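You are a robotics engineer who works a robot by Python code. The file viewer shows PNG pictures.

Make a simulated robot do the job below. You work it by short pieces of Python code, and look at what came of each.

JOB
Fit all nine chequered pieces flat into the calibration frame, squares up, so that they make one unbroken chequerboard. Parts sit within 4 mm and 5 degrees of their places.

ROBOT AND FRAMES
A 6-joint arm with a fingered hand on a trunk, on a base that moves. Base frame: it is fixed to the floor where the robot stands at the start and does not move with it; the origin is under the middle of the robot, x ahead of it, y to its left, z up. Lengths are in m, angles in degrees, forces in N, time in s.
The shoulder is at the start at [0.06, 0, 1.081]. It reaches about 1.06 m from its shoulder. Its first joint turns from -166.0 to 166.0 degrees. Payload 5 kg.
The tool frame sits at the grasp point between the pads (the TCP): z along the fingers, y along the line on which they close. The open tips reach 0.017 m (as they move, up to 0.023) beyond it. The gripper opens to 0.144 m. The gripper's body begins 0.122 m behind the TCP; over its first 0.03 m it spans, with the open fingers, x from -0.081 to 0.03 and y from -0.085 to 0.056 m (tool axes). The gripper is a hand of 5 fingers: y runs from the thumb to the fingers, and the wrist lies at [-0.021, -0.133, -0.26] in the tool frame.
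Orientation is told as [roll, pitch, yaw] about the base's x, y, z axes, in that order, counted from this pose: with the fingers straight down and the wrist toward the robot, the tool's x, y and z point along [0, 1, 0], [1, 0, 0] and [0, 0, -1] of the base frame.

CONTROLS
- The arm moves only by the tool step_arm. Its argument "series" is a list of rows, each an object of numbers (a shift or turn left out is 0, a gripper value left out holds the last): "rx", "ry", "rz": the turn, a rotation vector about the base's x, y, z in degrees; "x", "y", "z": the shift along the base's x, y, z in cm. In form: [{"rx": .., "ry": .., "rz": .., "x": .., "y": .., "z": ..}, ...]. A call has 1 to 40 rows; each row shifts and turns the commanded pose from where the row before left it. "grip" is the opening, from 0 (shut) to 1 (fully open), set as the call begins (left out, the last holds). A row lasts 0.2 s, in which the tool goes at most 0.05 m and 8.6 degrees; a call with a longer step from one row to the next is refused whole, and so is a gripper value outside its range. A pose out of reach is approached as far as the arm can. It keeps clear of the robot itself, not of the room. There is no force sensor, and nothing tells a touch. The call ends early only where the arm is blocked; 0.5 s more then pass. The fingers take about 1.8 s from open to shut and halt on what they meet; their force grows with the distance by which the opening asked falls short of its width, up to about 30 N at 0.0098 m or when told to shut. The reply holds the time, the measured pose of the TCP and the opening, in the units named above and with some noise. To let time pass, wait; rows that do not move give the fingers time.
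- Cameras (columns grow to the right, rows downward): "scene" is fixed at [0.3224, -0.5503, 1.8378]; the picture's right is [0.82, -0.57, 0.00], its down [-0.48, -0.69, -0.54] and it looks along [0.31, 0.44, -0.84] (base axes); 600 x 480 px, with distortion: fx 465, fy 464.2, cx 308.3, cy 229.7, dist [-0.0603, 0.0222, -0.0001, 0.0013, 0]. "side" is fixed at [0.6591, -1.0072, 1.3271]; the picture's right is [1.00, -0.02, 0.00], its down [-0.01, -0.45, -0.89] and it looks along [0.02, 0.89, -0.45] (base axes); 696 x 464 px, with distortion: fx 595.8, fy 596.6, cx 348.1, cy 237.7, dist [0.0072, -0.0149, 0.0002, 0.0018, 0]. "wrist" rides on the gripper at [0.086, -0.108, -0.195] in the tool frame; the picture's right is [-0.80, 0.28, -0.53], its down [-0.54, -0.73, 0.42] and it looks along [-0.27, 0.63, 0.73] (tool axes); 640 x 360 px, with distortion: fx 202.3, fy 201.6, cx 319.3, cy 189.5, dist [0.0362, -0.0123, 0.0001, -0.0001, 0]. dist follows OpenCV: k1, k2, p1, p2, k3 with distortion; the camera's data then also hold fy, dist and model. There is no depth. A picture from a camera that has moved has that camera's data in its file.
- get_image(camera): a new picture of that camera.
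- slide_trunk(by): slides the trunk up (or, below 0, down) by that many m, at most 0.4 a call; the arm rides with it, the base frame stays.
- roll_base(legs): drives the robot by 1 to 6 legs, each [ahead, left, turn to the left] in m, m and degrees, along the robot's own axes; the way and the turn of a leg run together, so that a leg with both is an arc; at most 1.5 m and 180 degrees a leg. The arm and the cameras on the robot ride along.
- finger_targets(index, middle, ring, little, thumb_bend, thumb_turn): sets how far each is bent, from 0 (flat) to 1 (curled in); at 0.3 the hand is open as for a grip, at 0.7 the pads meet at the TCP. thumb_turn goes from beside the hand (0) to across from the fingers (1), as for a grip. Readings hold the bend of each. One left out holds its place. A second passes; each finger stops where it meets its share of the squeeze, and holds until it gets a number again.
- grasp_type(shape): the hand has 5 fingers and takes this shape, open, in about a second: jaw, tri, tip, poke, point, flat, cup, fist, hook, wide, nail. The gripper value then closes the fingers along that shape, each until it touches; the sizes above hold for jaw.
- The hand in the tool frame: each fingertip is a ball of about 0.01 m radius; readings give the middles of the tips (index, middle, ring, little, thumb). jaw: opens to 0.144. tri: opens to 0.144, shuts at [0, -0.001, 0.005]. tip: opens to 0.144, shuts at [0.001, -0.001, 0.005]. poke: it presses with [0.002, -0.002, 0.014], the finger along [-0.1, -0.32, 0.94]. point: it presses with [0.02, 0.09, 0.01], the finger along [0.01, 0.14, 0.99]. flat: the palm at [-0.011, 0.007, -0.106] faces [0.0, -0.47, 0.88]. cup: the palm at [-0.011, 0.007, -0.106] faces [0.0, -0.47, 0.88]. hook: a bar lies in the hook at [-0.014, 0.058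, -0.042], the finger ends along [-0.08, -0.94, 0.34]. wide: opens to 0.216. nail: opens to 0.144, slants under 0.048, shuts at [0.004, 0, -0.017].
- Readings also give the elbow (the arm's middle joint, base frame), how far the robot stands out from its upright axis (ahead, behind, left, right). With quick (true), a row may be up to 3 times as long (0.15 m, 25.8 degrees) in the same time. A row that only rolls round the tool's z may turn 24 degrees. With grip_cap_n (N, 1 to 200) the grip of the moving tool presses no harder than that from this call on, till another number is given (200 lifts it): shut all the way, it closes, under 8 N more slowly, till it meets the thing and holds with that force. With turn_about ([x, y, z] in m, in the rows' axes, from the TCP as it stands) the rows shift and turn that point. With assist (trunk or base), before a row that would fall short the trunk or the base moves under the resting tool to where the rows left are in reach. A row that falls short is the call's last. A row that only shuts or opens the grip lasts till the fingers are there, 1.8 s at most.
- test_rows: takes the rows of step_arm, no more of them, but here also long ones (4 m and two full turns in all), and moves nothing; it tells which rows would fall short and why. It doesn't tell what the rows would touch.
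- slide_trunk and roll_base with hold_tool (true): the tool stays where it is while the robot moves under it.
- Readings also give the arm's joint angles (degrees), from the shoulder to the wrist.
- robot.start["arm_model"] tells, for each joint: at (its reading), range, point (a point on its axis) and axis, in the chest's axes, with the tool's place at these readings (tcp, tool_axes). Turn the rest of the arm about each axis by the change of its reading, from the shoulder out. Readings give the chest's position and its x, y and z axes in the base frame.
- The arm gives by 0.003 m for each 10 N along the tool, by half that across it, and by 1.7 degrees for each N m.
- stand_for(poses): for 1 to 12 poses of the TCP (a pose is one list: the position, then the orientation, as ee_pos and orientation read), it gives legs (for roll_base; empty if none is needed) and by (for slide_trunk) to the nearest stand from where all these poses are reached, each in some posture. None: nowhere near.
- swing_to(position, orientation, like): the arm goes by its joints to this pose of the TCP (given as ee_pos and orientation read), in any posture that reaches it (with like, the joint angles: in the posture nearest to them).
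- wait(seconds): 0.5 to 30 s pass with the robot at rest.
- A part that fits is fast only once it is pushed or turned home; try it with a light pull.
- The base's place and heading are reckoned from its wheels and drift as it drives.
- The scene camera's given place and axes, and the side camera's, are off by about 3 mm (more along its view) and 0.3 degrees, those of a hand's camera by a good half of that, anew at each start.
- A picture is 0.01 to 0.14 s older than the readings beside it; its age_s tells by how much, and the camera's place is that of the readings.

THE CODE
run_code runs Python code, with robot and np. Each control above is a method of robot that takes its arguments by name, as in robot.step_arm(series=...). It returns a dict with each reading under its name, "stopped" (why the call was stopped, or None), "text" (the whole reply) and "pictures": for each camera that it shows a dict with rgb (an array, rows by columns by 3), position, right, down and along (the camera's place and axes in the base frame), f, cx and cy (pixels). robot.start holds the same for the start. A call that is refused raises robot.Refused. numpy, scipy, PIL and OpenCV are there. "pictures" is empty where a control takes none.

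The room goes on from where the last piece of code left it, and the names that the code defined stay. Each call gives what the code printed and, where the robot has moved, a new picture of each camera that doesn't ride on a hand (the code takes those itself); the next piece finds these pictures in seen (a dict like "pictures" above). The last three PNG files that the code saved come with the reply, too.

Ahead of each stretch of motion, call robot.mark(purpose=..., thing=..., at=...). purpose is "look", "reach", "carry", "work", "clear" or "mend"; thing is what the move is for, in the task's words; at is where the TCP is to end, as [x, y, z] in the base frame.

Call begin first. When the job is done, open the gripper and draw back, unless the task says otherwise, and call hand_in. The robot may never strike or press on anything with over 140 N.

Request:
begin()

```text
The code runs in /workdir/runs/start0.
time: 0.0
ee_pos: [0.3717, -0.3468, 1.021]
orientation: [0.0, -0.1, 0.0]
width: 0.1439
shape: jaw
bend: [0.3, 0.3, 0.3, 0.3, 0.3, 0.97]
fingertips: [[0.0086, 0.0811, 0.0049], [-0.0164, 0.0824, 0.0063], [-0.0396, 0.0831, 0.0003], [-0.0615, 0.0801, -0.0265], [0.0, -0.083, 0.0036]]
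joint angles: [64.2, -2.1, 0.0, 119.5, 25.8, 62.1, -104.4]
elbow: [0.0712, -0.0253, 1.4366]
trunk travel left (down, up): [-0.49, 0.1]
robot x, y, heading: [-0.0012, 0.0023, -0.0]
stands out: [0.479, 0.319, 0.319, 0.436]
chest position: [-0.0001, -0.0008, 1.0804]
chest axes: [[1.0, 0.0, -0.0002], [0.0, 1.0, 0.0005], [0.0002, -0.0005, 1.0]]
at 0 s; pictures: scene, side
```

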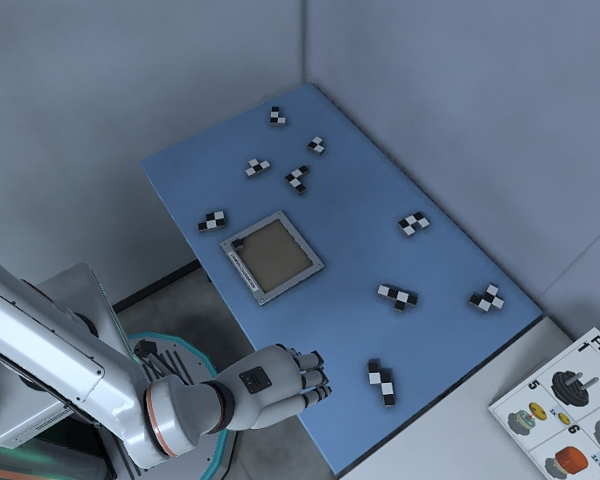

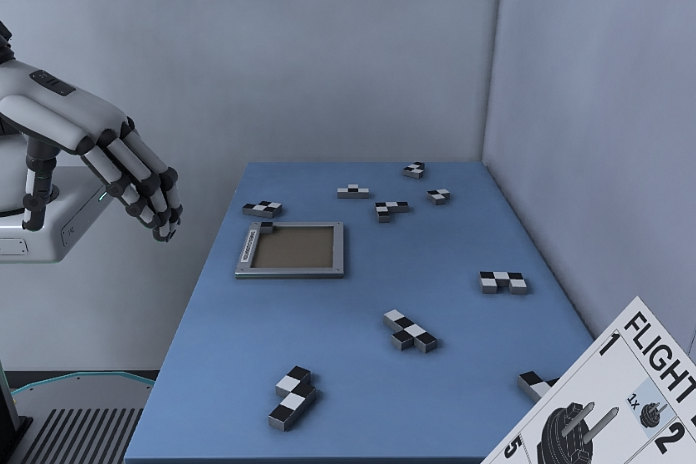

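```python
import numpy as np, cv2, json
from PIL import Image
s=robot.start
for k,v in s.items():
    if k not in('pictures','text'): print(k,v)
for c,p in s['pictures'].items():
    print(c,{k:(v if k!='rgb' else v.shape) for k,v in p.items()})
sc=s['pictures']['scene']['rgb']; sd=s['pictures']['side']['rgb']
Image.fromarray(sc[80:430,170:540]).resize((370*4,350*4),Image.BICUBIC).save('sc.png')
Image.fromarray(sd[140:450,210:600]).resize((390*4,310*4),Image.BICUBIC).save('sd.png')
```

```text
stopped None
time 0.0
ee_pos [0.3717, -0.3468, 1.021]
orientation [0.0, -0.1, 0.0]
width 0.1439
shape jaw
bend [0.3, 0.3, 0.3, 0.3, 0.3, 0.97]
fingertips [[0.0086, 0.0811, 0.0049], [-0.0164, 0.0824, 0.0063], [-0.0396, 0.0831, 0.0003], [-0.0615, 0.0801, -0.0265], [0.0, -0.083, 0.0036]]
joint angles [64.2, -2.1, 0.0, 119.5, 25.8, 62.1, -104.4]
elbow [0.0712, -0.0253, 1.4366]
trunk travel left (down, up) [-0.49, 0.1]
robot x, y, heading [-0.0012, 0.0023, -0.0]
stands out [0.479, 0.319, 0.319, 0.436]
chest position [-0.0001, -0.0008, 1.0804]
chest axes [[1.0, 0.0, -0.0002], [0.0, 1.0, 0.0005], [0.0002, -0.0005, 1.0]]
arm_model {'at': [64.18, -2.13, 0.0, 119.53, 25.81, 62.14, -104.44], 'range': [[-164.0, 164.0], [-84.0, 118.0], [0.0, 0.0], [2.0, 147.0], [-164.0, 164.0], [-164.0, 164.0], [-172.0, 172.0]], 'point': [[0.0598, 0.0004, -0.1714], [0.0598, 0.0005, 0.0003], [0.0581, 0.0041, 0.1063], [0.0711, -0.0227, 0.3552], [0.1297, -0.1439, 0.3296], [0.2376, -0.3669, 0.2013], [0.2797, -0.3669, 0.1454]], 'axis': [[0.0002, -0.0005, -1.0], [0.9002, 0.4355, 0.0], [0.0, 0.0, 0.0], [0.9002, 0.4355, 0.0], [0.3867, -0.7994, -0.4598], [0.9707, -0.2164, 0.1048], [0.6014, -0.0008, -0.7989]], 'slides': [False, False, False, False, False, False, False], 'tcp': [0.3708, -0.3458, -0.059], 'tool_axes': [[0.0006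, 1.0, -0.0005], [1.0, -0.0006, -0.0005], [-0.0005, -0.0005, -1.0]]}
scene {'position': array([ 0.3224, -0.5503,  1.8378]), 'right': array([ 0.8194, -0.5732,  0.    ]), 'down': array([-0.4821, -0.6891, -0.5411]), 'along': array([ 0.3102,  0.4434, -0.841 ]), 'f': 465.0, 'cx': 308.3, 'cy': 229.7, 'fy': 464.2, 'dist': array([-0.0603,  0.0222, -0.0001,  0.0013,  0.    ]), 'model': 'radial', 'age_s': 0.097, 'rgb': (480, 600, 3)}
wrist {'position': array([ 0.2613, -0.2612,  1.2162]), 'right': array([ 0.2834, -0.7971,  0.5332]), 'down': array([-0.7272, -0.5411, -0.4224]), 'along': array([ 0.6252, -0.2681, -0.733 ]), 'f': 202.3, 'cx': 319.3, 'cy': 189.5, 'fy': 201.6, 'dist': array([ 0.0362, -0.0123,  0.0001, -0.0001,  0.    ]), 'model': 'radial', 'age_s': 0.097, 'rgb': (360, 640, 3)}
side {'position': array([ 0.6591, -1.0072,  1.3271]), 'right': array([ 0.9998, -0.0176,  0.    ]), 'down': array([-0.0079, -0.4494, -0.8933]), 'along': array([ 0.0157,  0.8932, -0.4494]), 'f': 595.8, 'cx': 348.1, 'cy': 237.7, 'fy': 596.6, 'dist': array([ 0.0072, -0.0149,  0.0002,  0.0018,  0.    ]), 'model': 'radial', 'age_s': 0.116, 'rgb': (464, 696, 3)}
at 0 s; pictures: sc.png, sd.png
```

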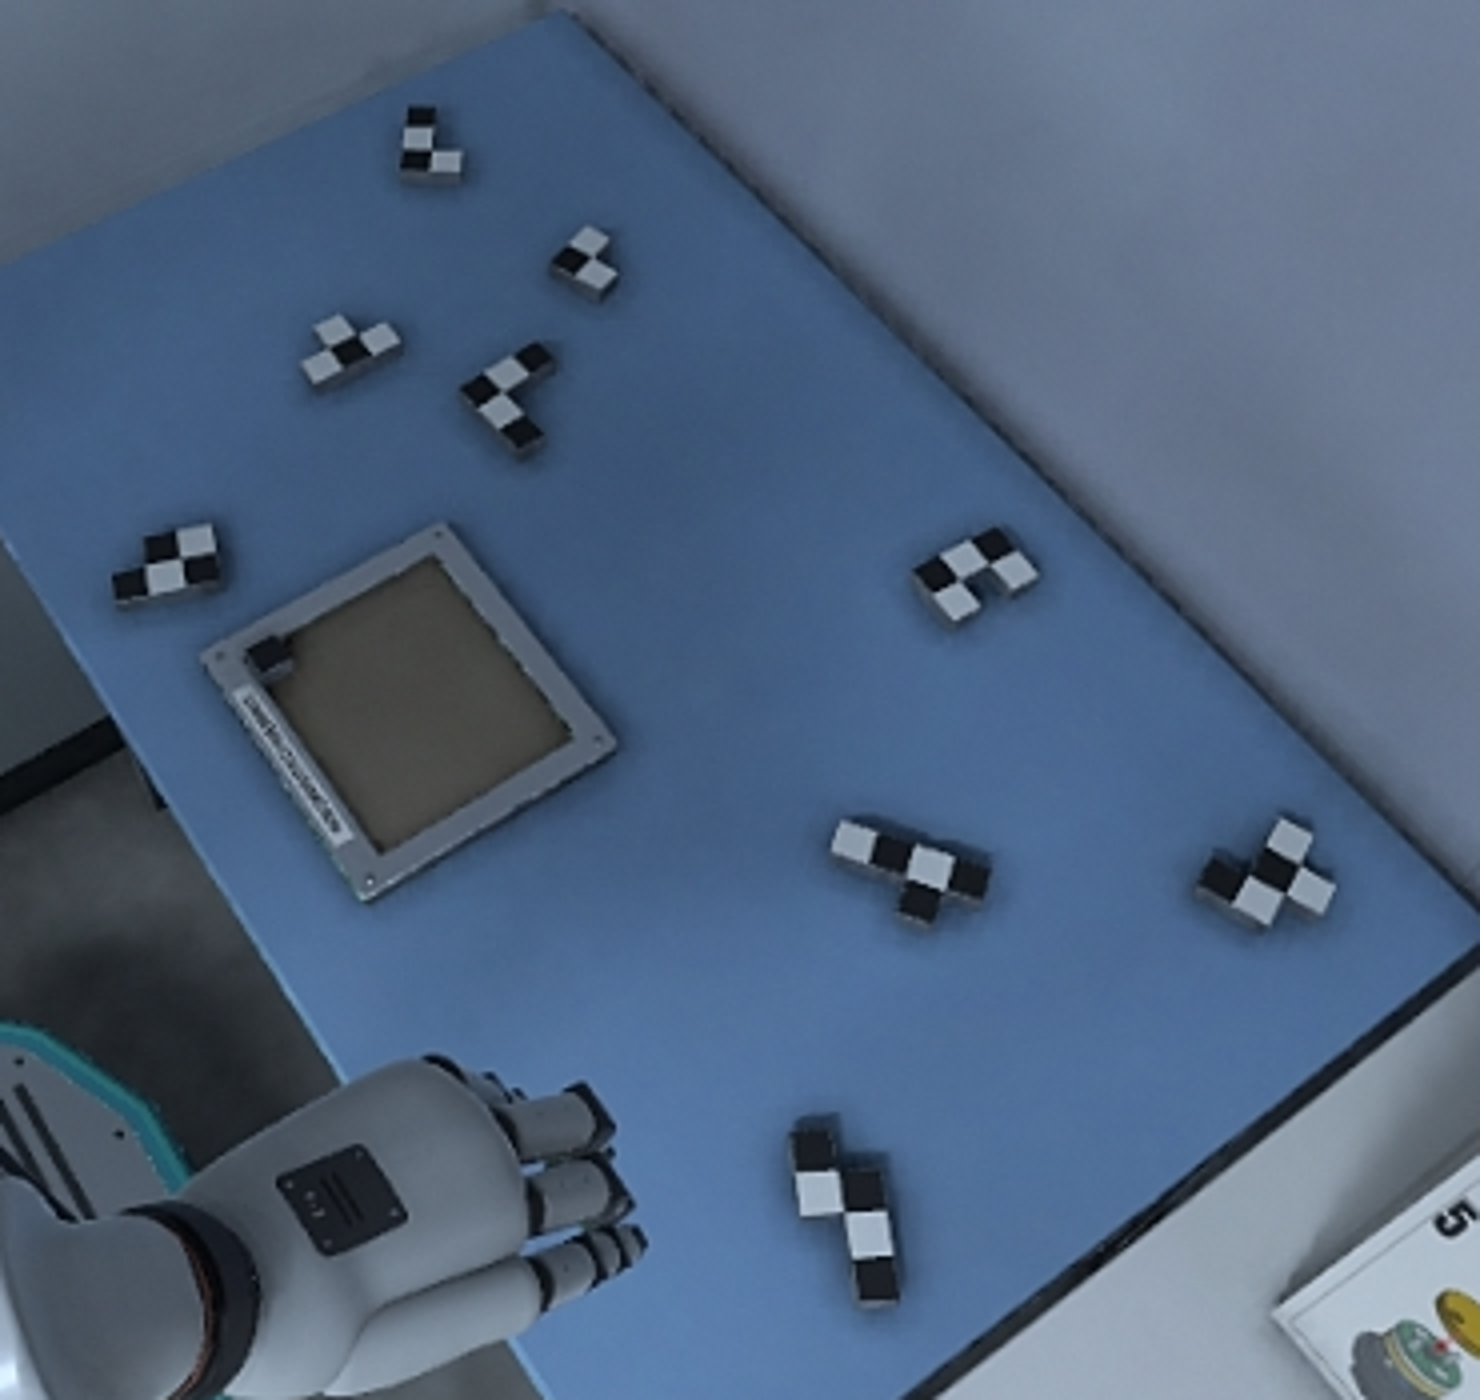

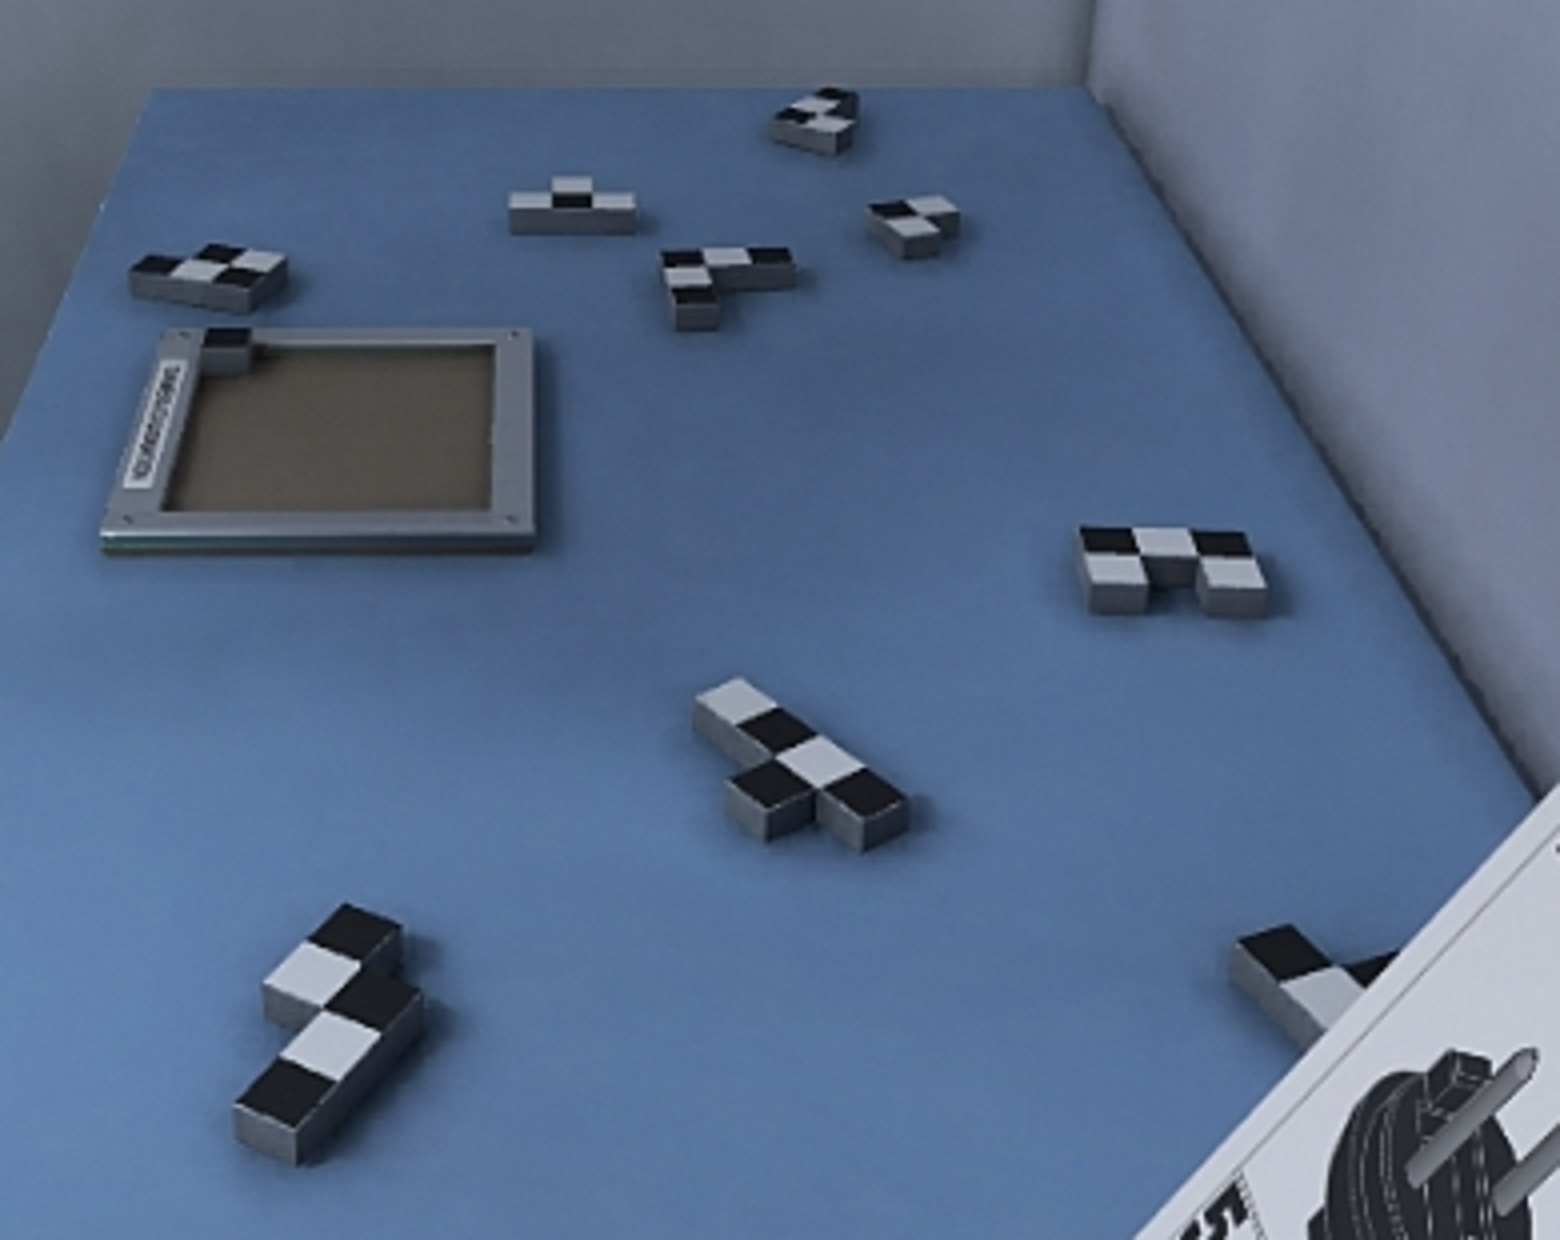

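```python
def KD(p):
    return np.array([[p['f'],0,p['cx']],[0,p['fy'],p['cy']],[0,0,1.]]),np.array(p['dist'],float)
def RM(p):
    R=np.array([p['right'],p['down'],p['along']],float)
    u,_,vt=np.linalg.svd(R); return u@vt
def proj(p,P):
    P=np.asarray(P,float); sh=P.shape[:-1]
    X=(P.reshape(-1,3)-p['position'])@RM(p).T
    x=X[:,0]/X[:,2]; y=X[:,1]/X[:,2]
    k1,k2,p1,p2,k3=p['dist']; r2=x*x+y*y
    d=1+k1*r2+k2*r2*r2+k3*r2**3
    xd=x*d+2*p1*x*y+p2*(r2+2*x*x); yd=y*d+p1*(r2+2*y*y)+2*p2*x*y
    return np.stack([p['f']*xd+p['cx'],p['fy']*yd+p['cy']],-1).reshape(sh+(2,))
def ray(p,uv):
    K,D=KD(p)
    n=cv2.undistortPoints(np.array(uv,float).reshape(-1,1,2),K,D).reshape(-1,2)
    d=np.c_[n,np.ones(len(n))]@RM(p)
    return d/np.linalg.norm(d,axis=1,keepdims=True)
def onz(p,uv,z):
    d=ray(p,uv); t=(z-p['position'][2])/d[:,2]
    return p['position']+d*t[:,None]
def tri(ps,uvs):
    A=np.zeros((3,3));b=np.zeros(3);L=[]
    for p,uv in zip(ps,uvs):
        d=ray(p,uv)[0];M=np.eye(3)-np.outer(d,d);A+=M;b+=M@p['position'];L.append((M,p['position']))
    X=np.linalg.solve(A,b)
    return X,[np.linalg.norm(M@(X-o)) for M,o in L]
def avg(cam,n=8):
    ims=[]
    for i in range(n):
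        r=robot.get_image(camera=cam); p=r['pictures'][cam]; ims.append(p['rgb'].astype(np.float32))
    p=dict(p); p['rgb']=np.mean(ims,0); p['sd']=np.std(ims,0).mean()
    return p
S0=avg('scene');D0=avg('side');W0=avg('wrist',4)
print(S0['sd'],D0['sd'],W0['sd'])
def sc(u,v): return ((u+.5)/4-.5+170,(v+.5)/4-.5+80)
def sd(u,v): return ((u+.5)/4-.5+210,(v+.5)/4-.5+140)
pairs={'Ycorner':((908,877),(775,757)),'Ycorner2':((945,890),(818,789)),'N':((842,1212),(325,1008)),'P':((184,557),(224,264)),'V3':((591,257),(915,214)),'U':((955,577),(1138,555)),
'scr1':((220,655),(184,335)),'scr2':((439,534),(514,335)),'scr3':((598,741),(513,519)),'scr4':((371,881),(128,520)),'tabc':((566,10),(1088,89))}
for k,(a,b) in pairs.items():
    X,e=tri([S0,D0],[sc(*a),sd(*b)]);print(k,X.round(4),np.round(e,4))
Image.fromarray(W0['rgb'].astype(np.uint8)).resize((1280,720),Image.BICUBIC).save('w.png')
```

```text
0.7050086 0.7394073 1.9619617
Ycorner [ 0.7538 -0.2964  0.8225] [0.0025 0.0025]
Ycorner2 [ 0.767  -0.3151  0.8217] [0.0022 0.0022]
N [ 0.5983 -0.4254  0.8199] [0.0009 0.0009]
P [0.5101 0.1489 0.8251] [0.0052 0.0052]
V3 [0.8848 0.2132 0.8245] [0.0052 0.0052]
U [ 0.921  -0.15    0.8191] [0.0029 0.0029]
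scr1 [0.4957 0.0747 0.8179] [0.0031 0.0031]
scr2 [0.6615 0.0732 0.8177] [0.0039 0.0039]
scr3 [ 0.6589 -0.1142  0.8179] [0.0019 0.0019]
scr4 [ 0.4932 -0.1141  0.8187] [0.0016 0.0016]
tabc [1.038  0.464  0.8083] [0.0063 0.0063]
at 0 s; pictures: w.png
```

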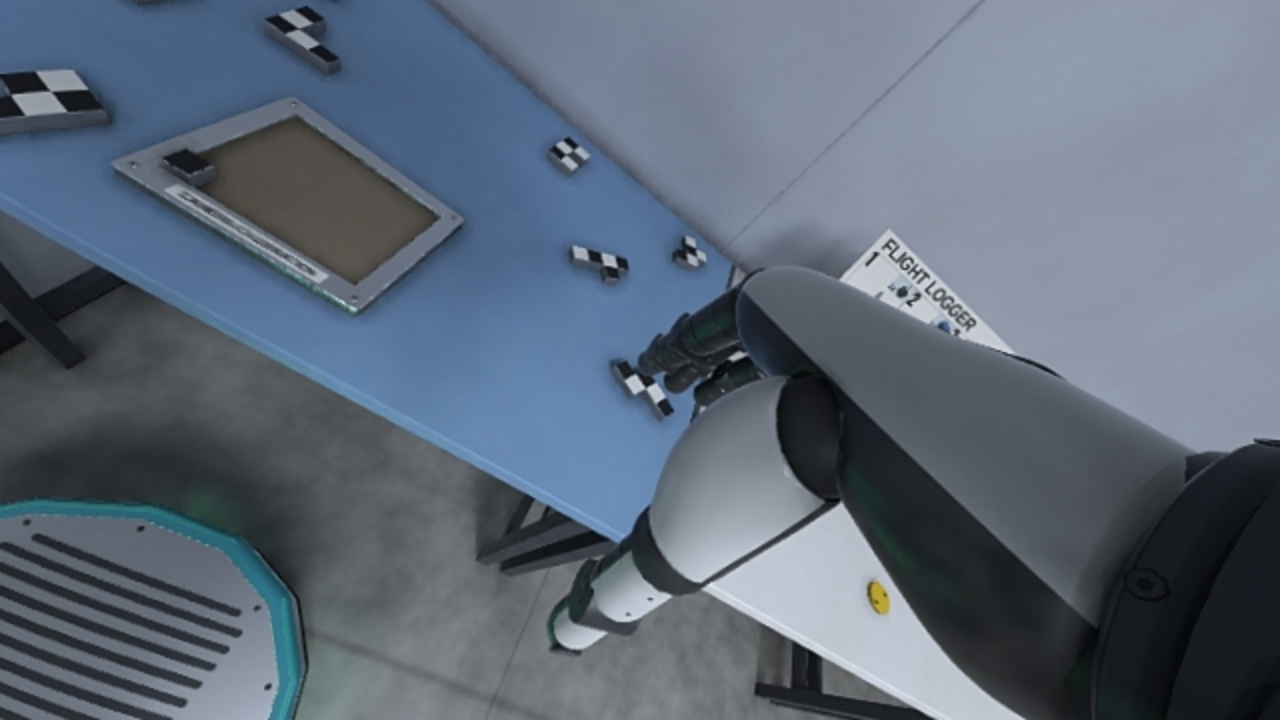

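```python
def top(p,z,x0,x1,y0,y1,res):
    # image: up = +x, left = +y
    xs=np.arange(x1,x0,-res); ys=np.arange(y1,y0,-res)
    X,Y=np.meshgrid(xs,ys,indexing='ij')
    uv=proj(p,np.stack([X,Y,np.full_like(X,z)],-1)).astype(np.float32)
    return cv2.remap(np.asarray(p['rgb'],np.float32),uv[...,0],uv[...,1],cv2.INTER_CUBIC)
def save(im,n,g=1.0): Image.fromarray(np.clip(im*g,0,255).astype(np.uint8)).save(n)
save(top(S0,.822,.42,1.06,-.56,.48,.0007),'t1.png',1.4)
save(top(D0,.822,.42,1.06,-.56,.48,.0007),'t2.png',1.4)
```

```text
at 0 s; pictures: t1.png, t2.png
```

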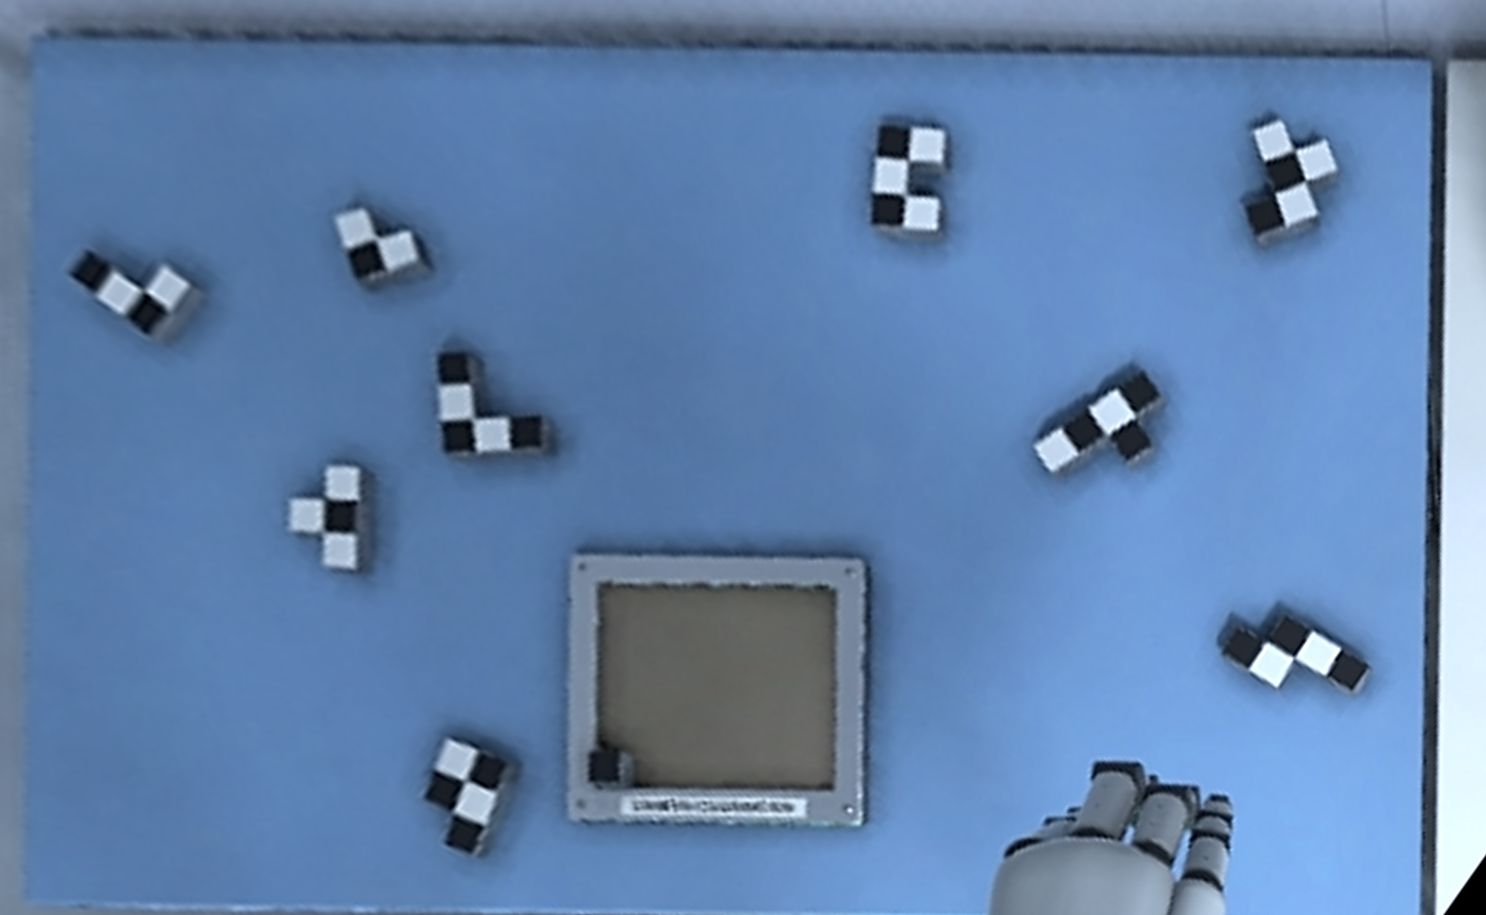

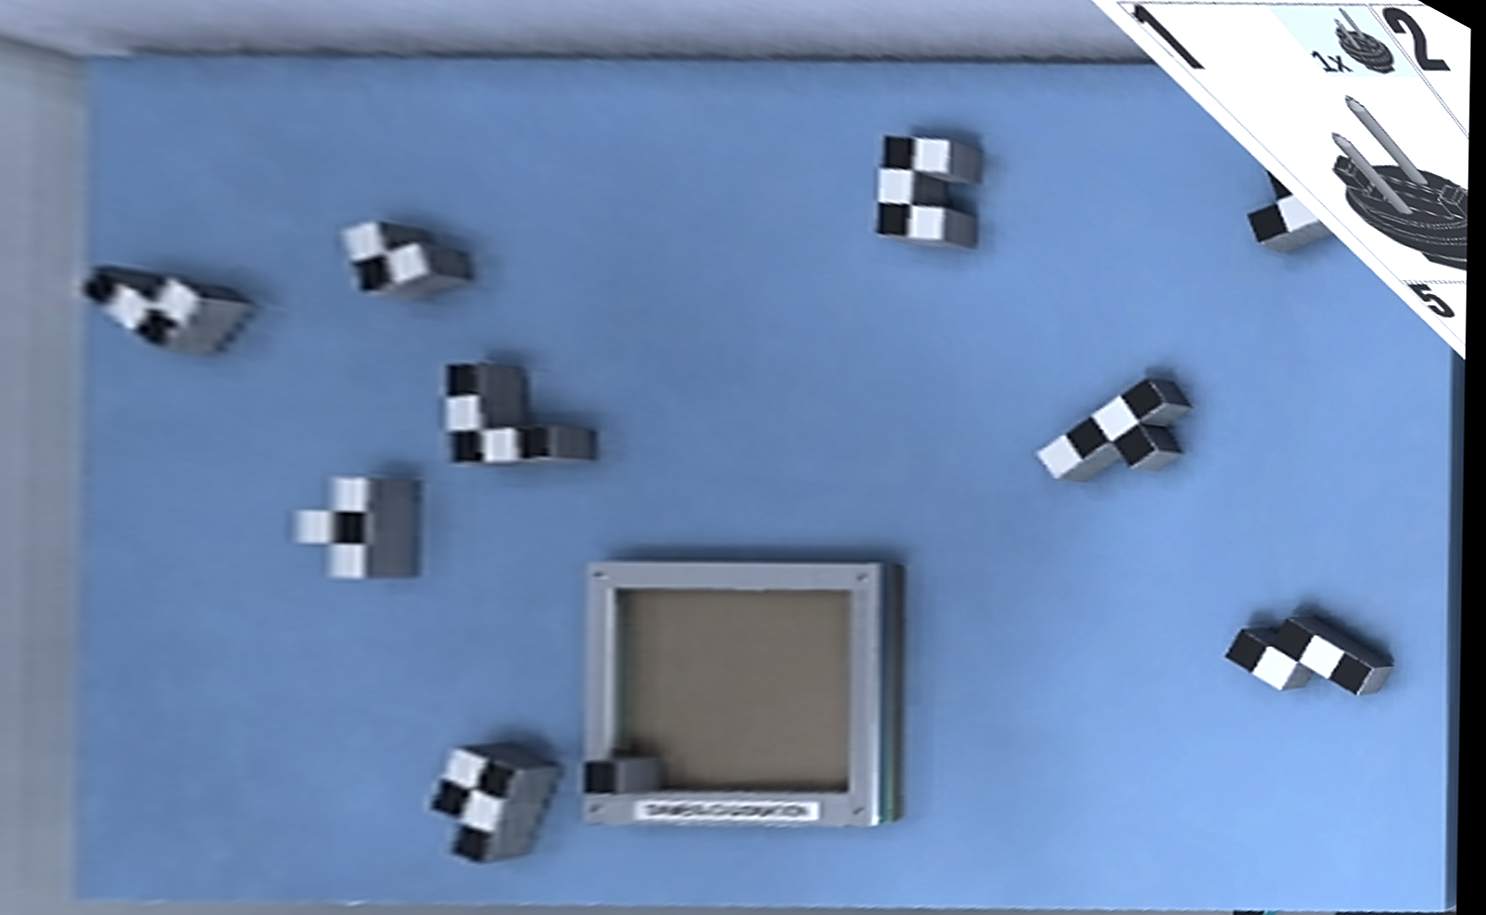

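```python
# view coords: u = -y (right), v = +x (up). cells (i,j,colour 1=white)
PC={'L':[(0,0,0),(1,0,1),(2,0,0),(2,1,1)],
'v':[(0,0,0),(1,0,1),(0,1,1)],
'V':[(0,0,0),(1,0,1),(2,0,0),(0,1,1),(0,2,0)],
'T':[(0,0,0),(0,1,1),(0,-1,1),(-1,0,1)],
'P':[(0,0,0),(0,1,1),(0,2,0),(-1,1,0),(-1,2,1)],
'U':[(0,0,0),(1,0,1),(0,1,1),(0,2,0),(1,2,1)],
'F':[(0,0,0),(0,1,1),(1,0,1),(0,-1,1),(-1,-1,0)],
'Y':[(0,0,1),(1,0,0),(2,0,1),(3,0,0),(2,-1,0)],
'N':[(0,0,0),(1,0,1),(1,1,0),(2,1,1),(3,1,0)]}
PX={'L':[(90,271),(118,292),(147,314),(168,286)],'v':[(366,260),(398,248),(354,228)],
'V':[(458,436),(492,435),(526,433),(456,401),(455,367)],'T':[(341,516),(343,482),(340,551),(307,515)],
'P':[(464,835),(476,803),(489,771),(444,790),(457,758)],'U':[(887,210),(922,213),(890,175),(893,141),(928,144)],
'F':[(1284,171),(1272,139),(1316,159),(1296,204),(1264,216)],'Y':[(1055,451),(1083,431),(1111,411),(1139,391),(1131,439)],
'N':[(1241,645),(1271,664),(1289,635),(1318,653),(1348,672)]}
POSE={}
for k in PC:
    w=np.array([complex(1.06-v*.0007,.48-u*.0007) for u,v in PX[k]])
    c=np.array([complex(i,j) for i,j,_ in PC[k]])
    A=np.c_[c,np.ones(len(c))]; (a,b),*_=np.linalg.lstsq(A,w,rcond=None)
    POSE[k]=(b.real,b.imag,np.degrees(np.angle(a)))
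    print(k,round(abs(a),5),np.round(POSE[k],4),np.abs(A@[a,b]-w).max().round(4))
def rot(c,r):
    i,j=c
    for _ in range(r): i,j=-j,i
    return i,j
pl={}
for k,cs in PC.items():
    for r in range(4):
        for a in range(7):
            for b in range(6):
                cc=[(rot((i,j),r)[0]+a,rot((i,j),r)[1]+b,w) for i,j,w in cs]
                if all(0<=i<7 and 0<=j<6 and (i+j)%2==w and (i,j)!=(0,0) for i,j,w in cc):
                    fs=frozenset((i,j) for i,j,_ in cc)
                    pl.setdefault(min(fs),[]).append((k,r,a,b,fs))
SOL=[]
cells=sorted((i,j) for i in range(7) for j in range(6))
def go(occ,used):
    fr=[c for c in cells if c not in occ]
    if not fr: SOL.append(list(used));return
    for q in pl.get(fr[0],[]):
        if q[0] not in [u[0] for u in used] and not(q[4]&occ): go(occ|q[4],used+[q])
go(frozenset([(0,0)]),[])
print(len(SOL))
for s_ in SOL:
    g={c:q[0] for q in s_ for c in q[4]}
    for j in range(5,-1,-1): print(' '.join(g.get((i,j),'#') for i in range(7)))
    print({q[0]:round((q[1]*90-90-POSE[q[0]][2]+180)%360-180) for q in s_})
```

```text
L 0.0249 [   0.8704    0.417  -127.3301] 0.0004
v 0.02392 [  0.878    0.2238 -69.444 ] 0.0
V 0.02408 [  0.7549   0.1597 -87.8134] 0.0004
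T 0.02414 [  0.6985   0.241  -92.4174] 0.0004
P 0.02416 [   0.4755    0.1555 -111.5857] 0.0003
U 0.02432 [  0.913   -0.141  -95.0164] 0.0003
F 0.02419 [  0.9401  -0.4188 -69.3146] 0.0003
Y 0.02409 [  0.7443  -0.2585 -54.4623] 0.0
N 0.02431 [   0.6083   -0.3888 -122.4317] 0.0004
1
Y Y Y Y F F T
U U Y F F T T
U V V V F N T
U U L V P N N
v v L V P P N
# v L L P P N
{'v': 159, 'U': 5, 'Y': -36, 'V': 178, 'L': -53, 'F': 159, 'P': -158, 'N': -58, 'T': 2}
at 0 s; pictures: none, as the robot has not moved
```

```python
def crop(p,u0,v0,u1,v1,k,g=1.4,it=cv2.INTER_CUBIC):
    im=np.asarray(p['rgb'],np.float32)[v0:v1,u0:u1]
    return cv2.resize(im,None,fx=k,fy=k,interpolation=it)*g
save(crop(D0,228,212,352,286,12),'a.png')
save(crop(D0,260,358,324,438,14),'b.png')
save(crop(S0,214,204,332,312,11,1.6),'c.png')
```

```text
at 0 s; pictures: a.png, b.png, c.png
```

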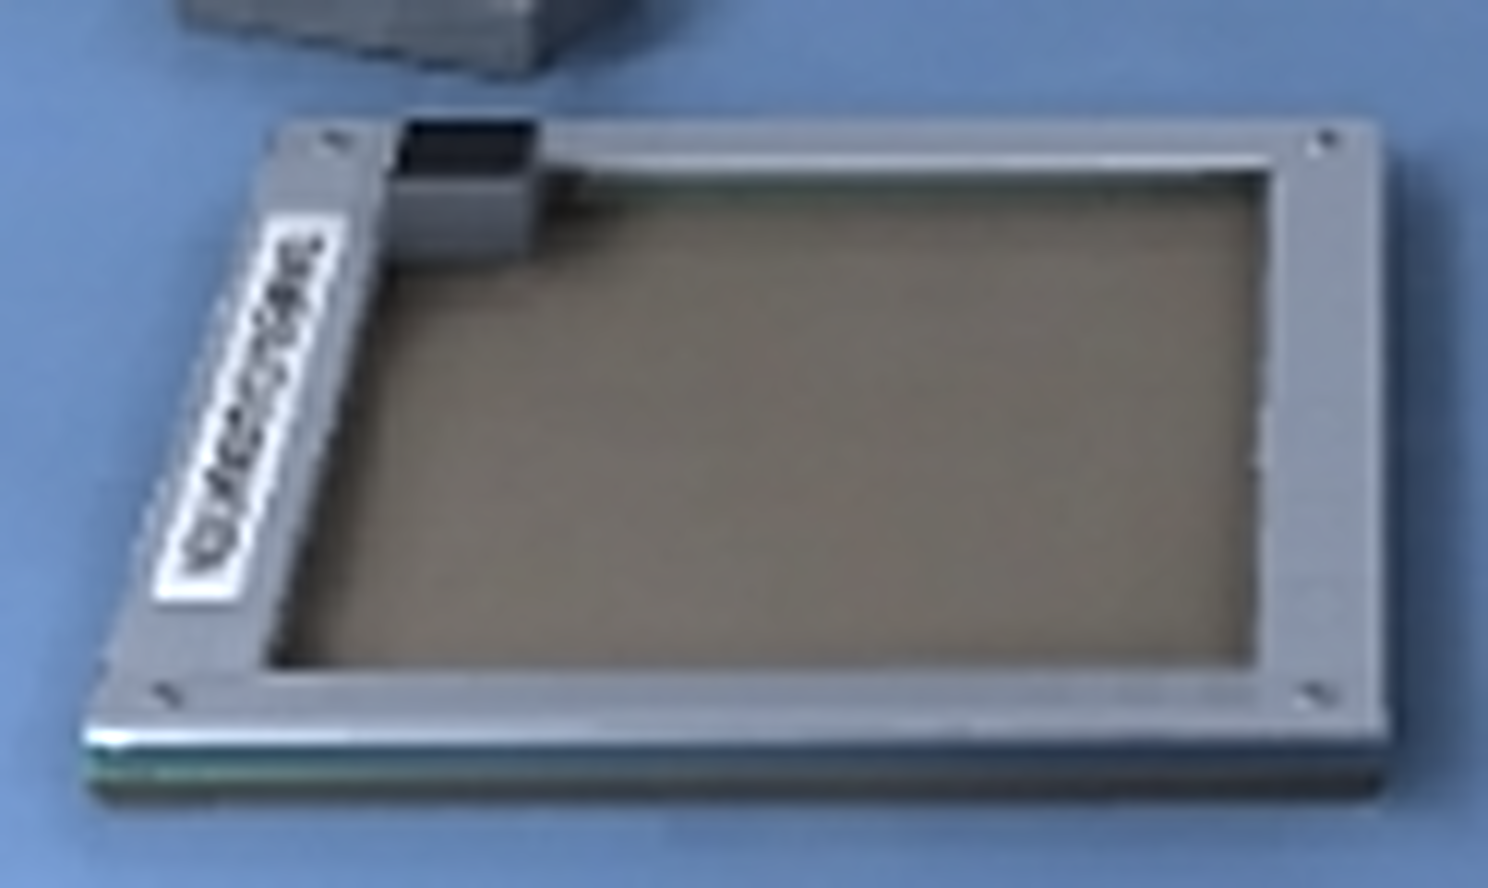

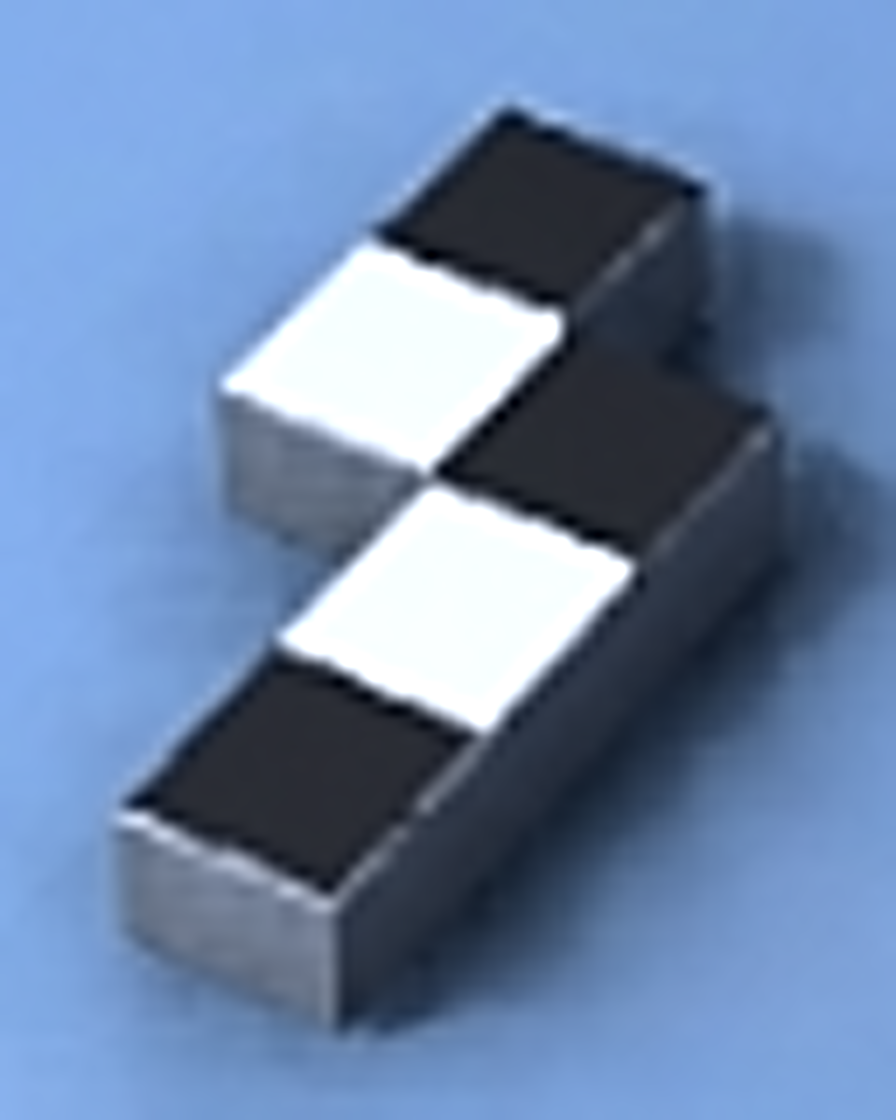

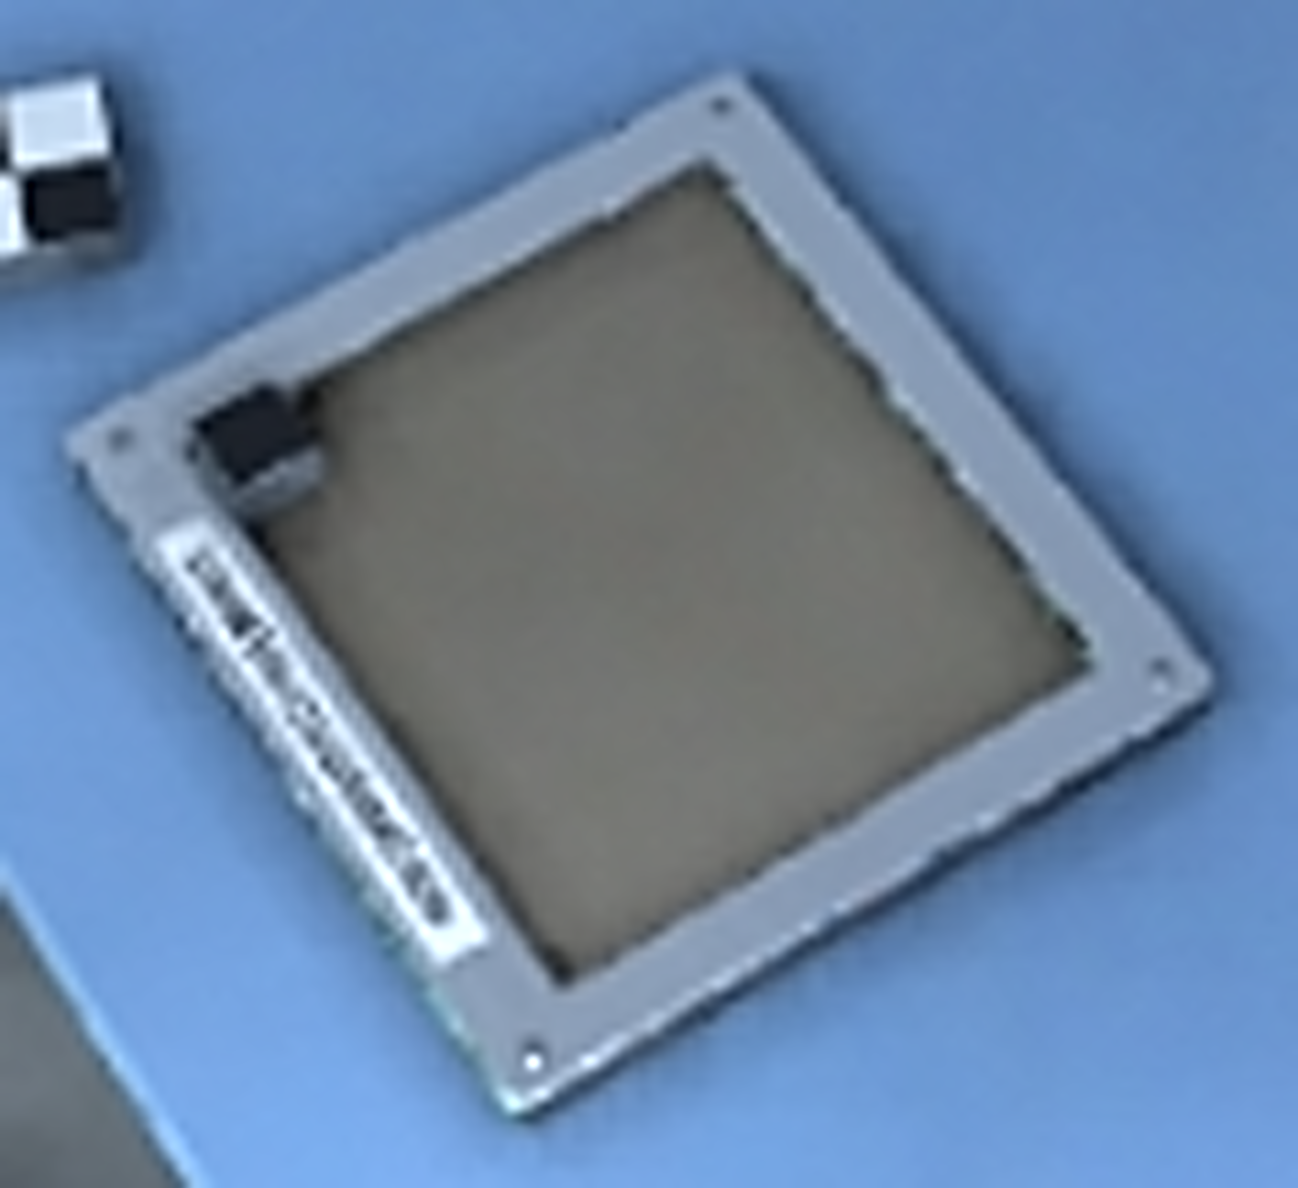

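```python
from scipy.optimize import least_squares
from scipy.spatial.transform import Rotation as Rot
from scipy.ndimage import map_coordinates, gaussian_filter1d
import time
def gray(p):
    if 'g' not in p: p['g']=np.asarray(p['rgb'],float)@[.35,.5,.15]
    return p['g']
def piece_edges(cs):
    # (centre in cells, normal (outward), outer?, colour inside)
    d={(i,j):w for i,j,w in cs};E=[]
    for (i,j),w in d.items():
        for n in((1,0),(0,1),(-1,0),(0,-1)):
            o=(i+n[0],j+n[1]) not in d
            if o or w==1: E.append((i+n[0]/2,j+n[1]/2,n[0],n[1],int(o),w))
    return np.array(E,float)
PE={k:piece_edges(cs) for k,cs in PC.items()}; PE['#']=piece_edges([(0,0,0)])
def Tm(x,y,th,z):
    T=np.eye(4);T[:3,:3]=Rot.from_euler('z',th,degrees=True).as_matrix();T[:3,3]=[x,y,z];return T
def xf(T,P): return np.asarray(P)@T[:3,:3].T+T[:3,3]
def segs(k,a,c,half=True):
    E=PE[k];m=E[:,:2]*a-E[:,2:4]*c*E[:,4:5];t=np.c_[-E[:,3],E[:,2]]
    z=np.zeros((len(E),1))
    f=lambda q:np.c_[q,z]
    if half:
        A=np.r_[f(m-t*a*.32),f(m)];B=np.r_[f(m),f(m+t*a*.32)];return A,B,np.r_[E,E]
    return f(m-t*a*.32),f(m+t*a*.32),E
def meas(p,A,B,N,sign,rng=2.0,mc=12):
    # A,B world segment ends, N world normal; sign=+1 if brighter towards N. returns image point, normal, strength
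    a=proj(p,A);b=proj(p,B);m=(a+b)/2;t=b-a;L=np.linalg.norm(t,axis=1);t=t/L[:,None]
    n=np.c_[-t[:,1],t[:,0]];q=proj(p,(A+B)/2+N*.002)-m;n*=np.sign((n*q).sum(1))[:,None]
    s=np.arange(-rng-1.5,rng+1.5001,.1);u=np.linspace(0.05,.95,7)
    P=a[:,None,None]+(b-a)[:,None,None]*u[None,:,None,None]+n[:,None,None]*s[None,None,:,None]
    if 'spl' not in p:
        from scipy.ndimage import spline_filter;p['spl']=spline_filter(gray(p),3)
    I=map_coordinates(p['spl'],[P[...,1],P[...,0]],order=3,prefilter=False,mode='nearest').mean(1)
    G=gaussian_filter1d(I,4,axis=1,order=1,mode='nearest')*10*np.asarray(sign)[:,None]
    off=np.zeros(len(A));st=np.zeros(len(A));H,W=gray(p).shape
    for i in range(len(A)):
        g=G[i];j=15+np.argmax(g[15:-15])
        if j<=15 or j>=len(g)-16 or g[j]<mc or not(3<m[i,0]<W-4 and 3<m[i,1]<H-4): continue
        off[i]=s[j]+.1*.5*(g[j-1]-g[j+1])/(g[j-1]-2*g[j]+g[j+1]);st[i]=g[j]
    return m+n*off[:,None],n,st
def meas_piece(p,k,T,a,c,rng=2.0,mc=8):
    A,B,E=segs(k,a,c);N=np.c_[E[:,2:4],np.zeros(len(E))]@T[:3,:3].T
    return meas(p,xf(T,A),xf(T,B),N,1-2*E[:,5],rng,mc)
def res_piece(p,k,T,a,c,M,bias=0):
    A,B,E=segs(k,a,c);m=proj(p,xf(T,(A+B)/2));q,n,st=M
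    return (((q-m)*n).sum(1)-bias*(2*E[:,5]-1))*np.minimum(st/30,1)
def fit_piece(p,k,pose,z,a=.024,c=.0005,bias=0,rngs=(3,2,1.5)):
    x=np.array(pose,float)
    for r in rngs:
        M=meas_piece(p,k,Tm(*x,z),a,c,r)
        o=least_squares(lambda v:res_piece(p,k,Tm(*v,z),a,c,M,bias),x,loss='soft_l1',f_scale=.25,x_scale=[.001,.001,1]);x=o.x
    return x,M,np.sqrt((o.fun**2).sum()/max((M[2]>0).sum(),1))
PS={};PD={};MS={};MD={}
for k in PC:
    PS[k],MS[k],e=fit_piece(S0,k,POSE[k],.822)
    # side: start with the shift seen between the two top views
    x,y,th=POSE[k]; g=(x-.002-.008*(y+.45)/.85-.003*(x-.6)/.3*1,y-.005,th)
    if k!='F': PD[k],MD[k],e2=fit_piece(D0,k,g,.822)
    print(k,PS[k].round(4),round(e,2),PD.get(k,np.zeros(3)).round(4),round(e2,2))
def draw(p,items,box=None,k=4,g=1.4):
    H,W=p['rgb'].shape[:2];u0,v0,u1,v1=box or (0,0,W,H)
    im=np.ascontiguousarray(np.clip(crop(p,u0,v0,u1,v1,k,g),0,255).astype(np.uint8))
    for A,B,col in items:
        for a,b in zip(proj(p,A),proj(p,B)):
            f=lambda q:tuple(int(round(t*16)) for t in((q-[u0,v0]+.5)*k-.5))
            cv2.line(im,f(a),f(b),col,1,cv2.LINE_AA,4)
    return im
def it_piece(k,T,a=.024,c=.0005,col=(255,0,0)):
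    A,B,E=segs(k,a,c,False);return (xf(T,A),xf(T,B),col)
save(draw(D0,[it_piece(k,Tm(*PD[k],.822)) for k in PD],(210,140,600,450)),'a.png')
```

```text
L [   0.8699    0.4158 -128.0489] 0.19 [   0.8594    0.4093 -126.8422] 0.18
v [  0.8782   0.2242 -72.2253] 0.18 [  0.8689   0.218  -71.8755] 0.15
V [  0.7549   0.1597 -86.4629] 0.22 [  0.7471   0.1541 -85.5129] 0.3
T [  0.6987   0.2417 -92.2837] 0.16 [  0.6907   0.2359 -92.0111] 0.22
P [   0.4756    0.1556 -110.7885] 0.25 [   0.4696    0.1507 -111.0967] 0.2
U [  0.9132  -0.1411 -94.8189] 0.16 [  0.906   -0.1447 -94.5171] 0.33
F [  0.9397  -0.419  -69.8229] 0.19 [0. 0. 0.] 0.33
Y [  0.7449  -0.2582 -55.1153] 0.23 [  0.74    -0.2609 -54.9687] 0.43
N [   0.6071   -0.3893 -120.8036] 0.31 [   0.6045   -0.3913 -120.5151] 0.47
at 0 s; pictures: a.png
```

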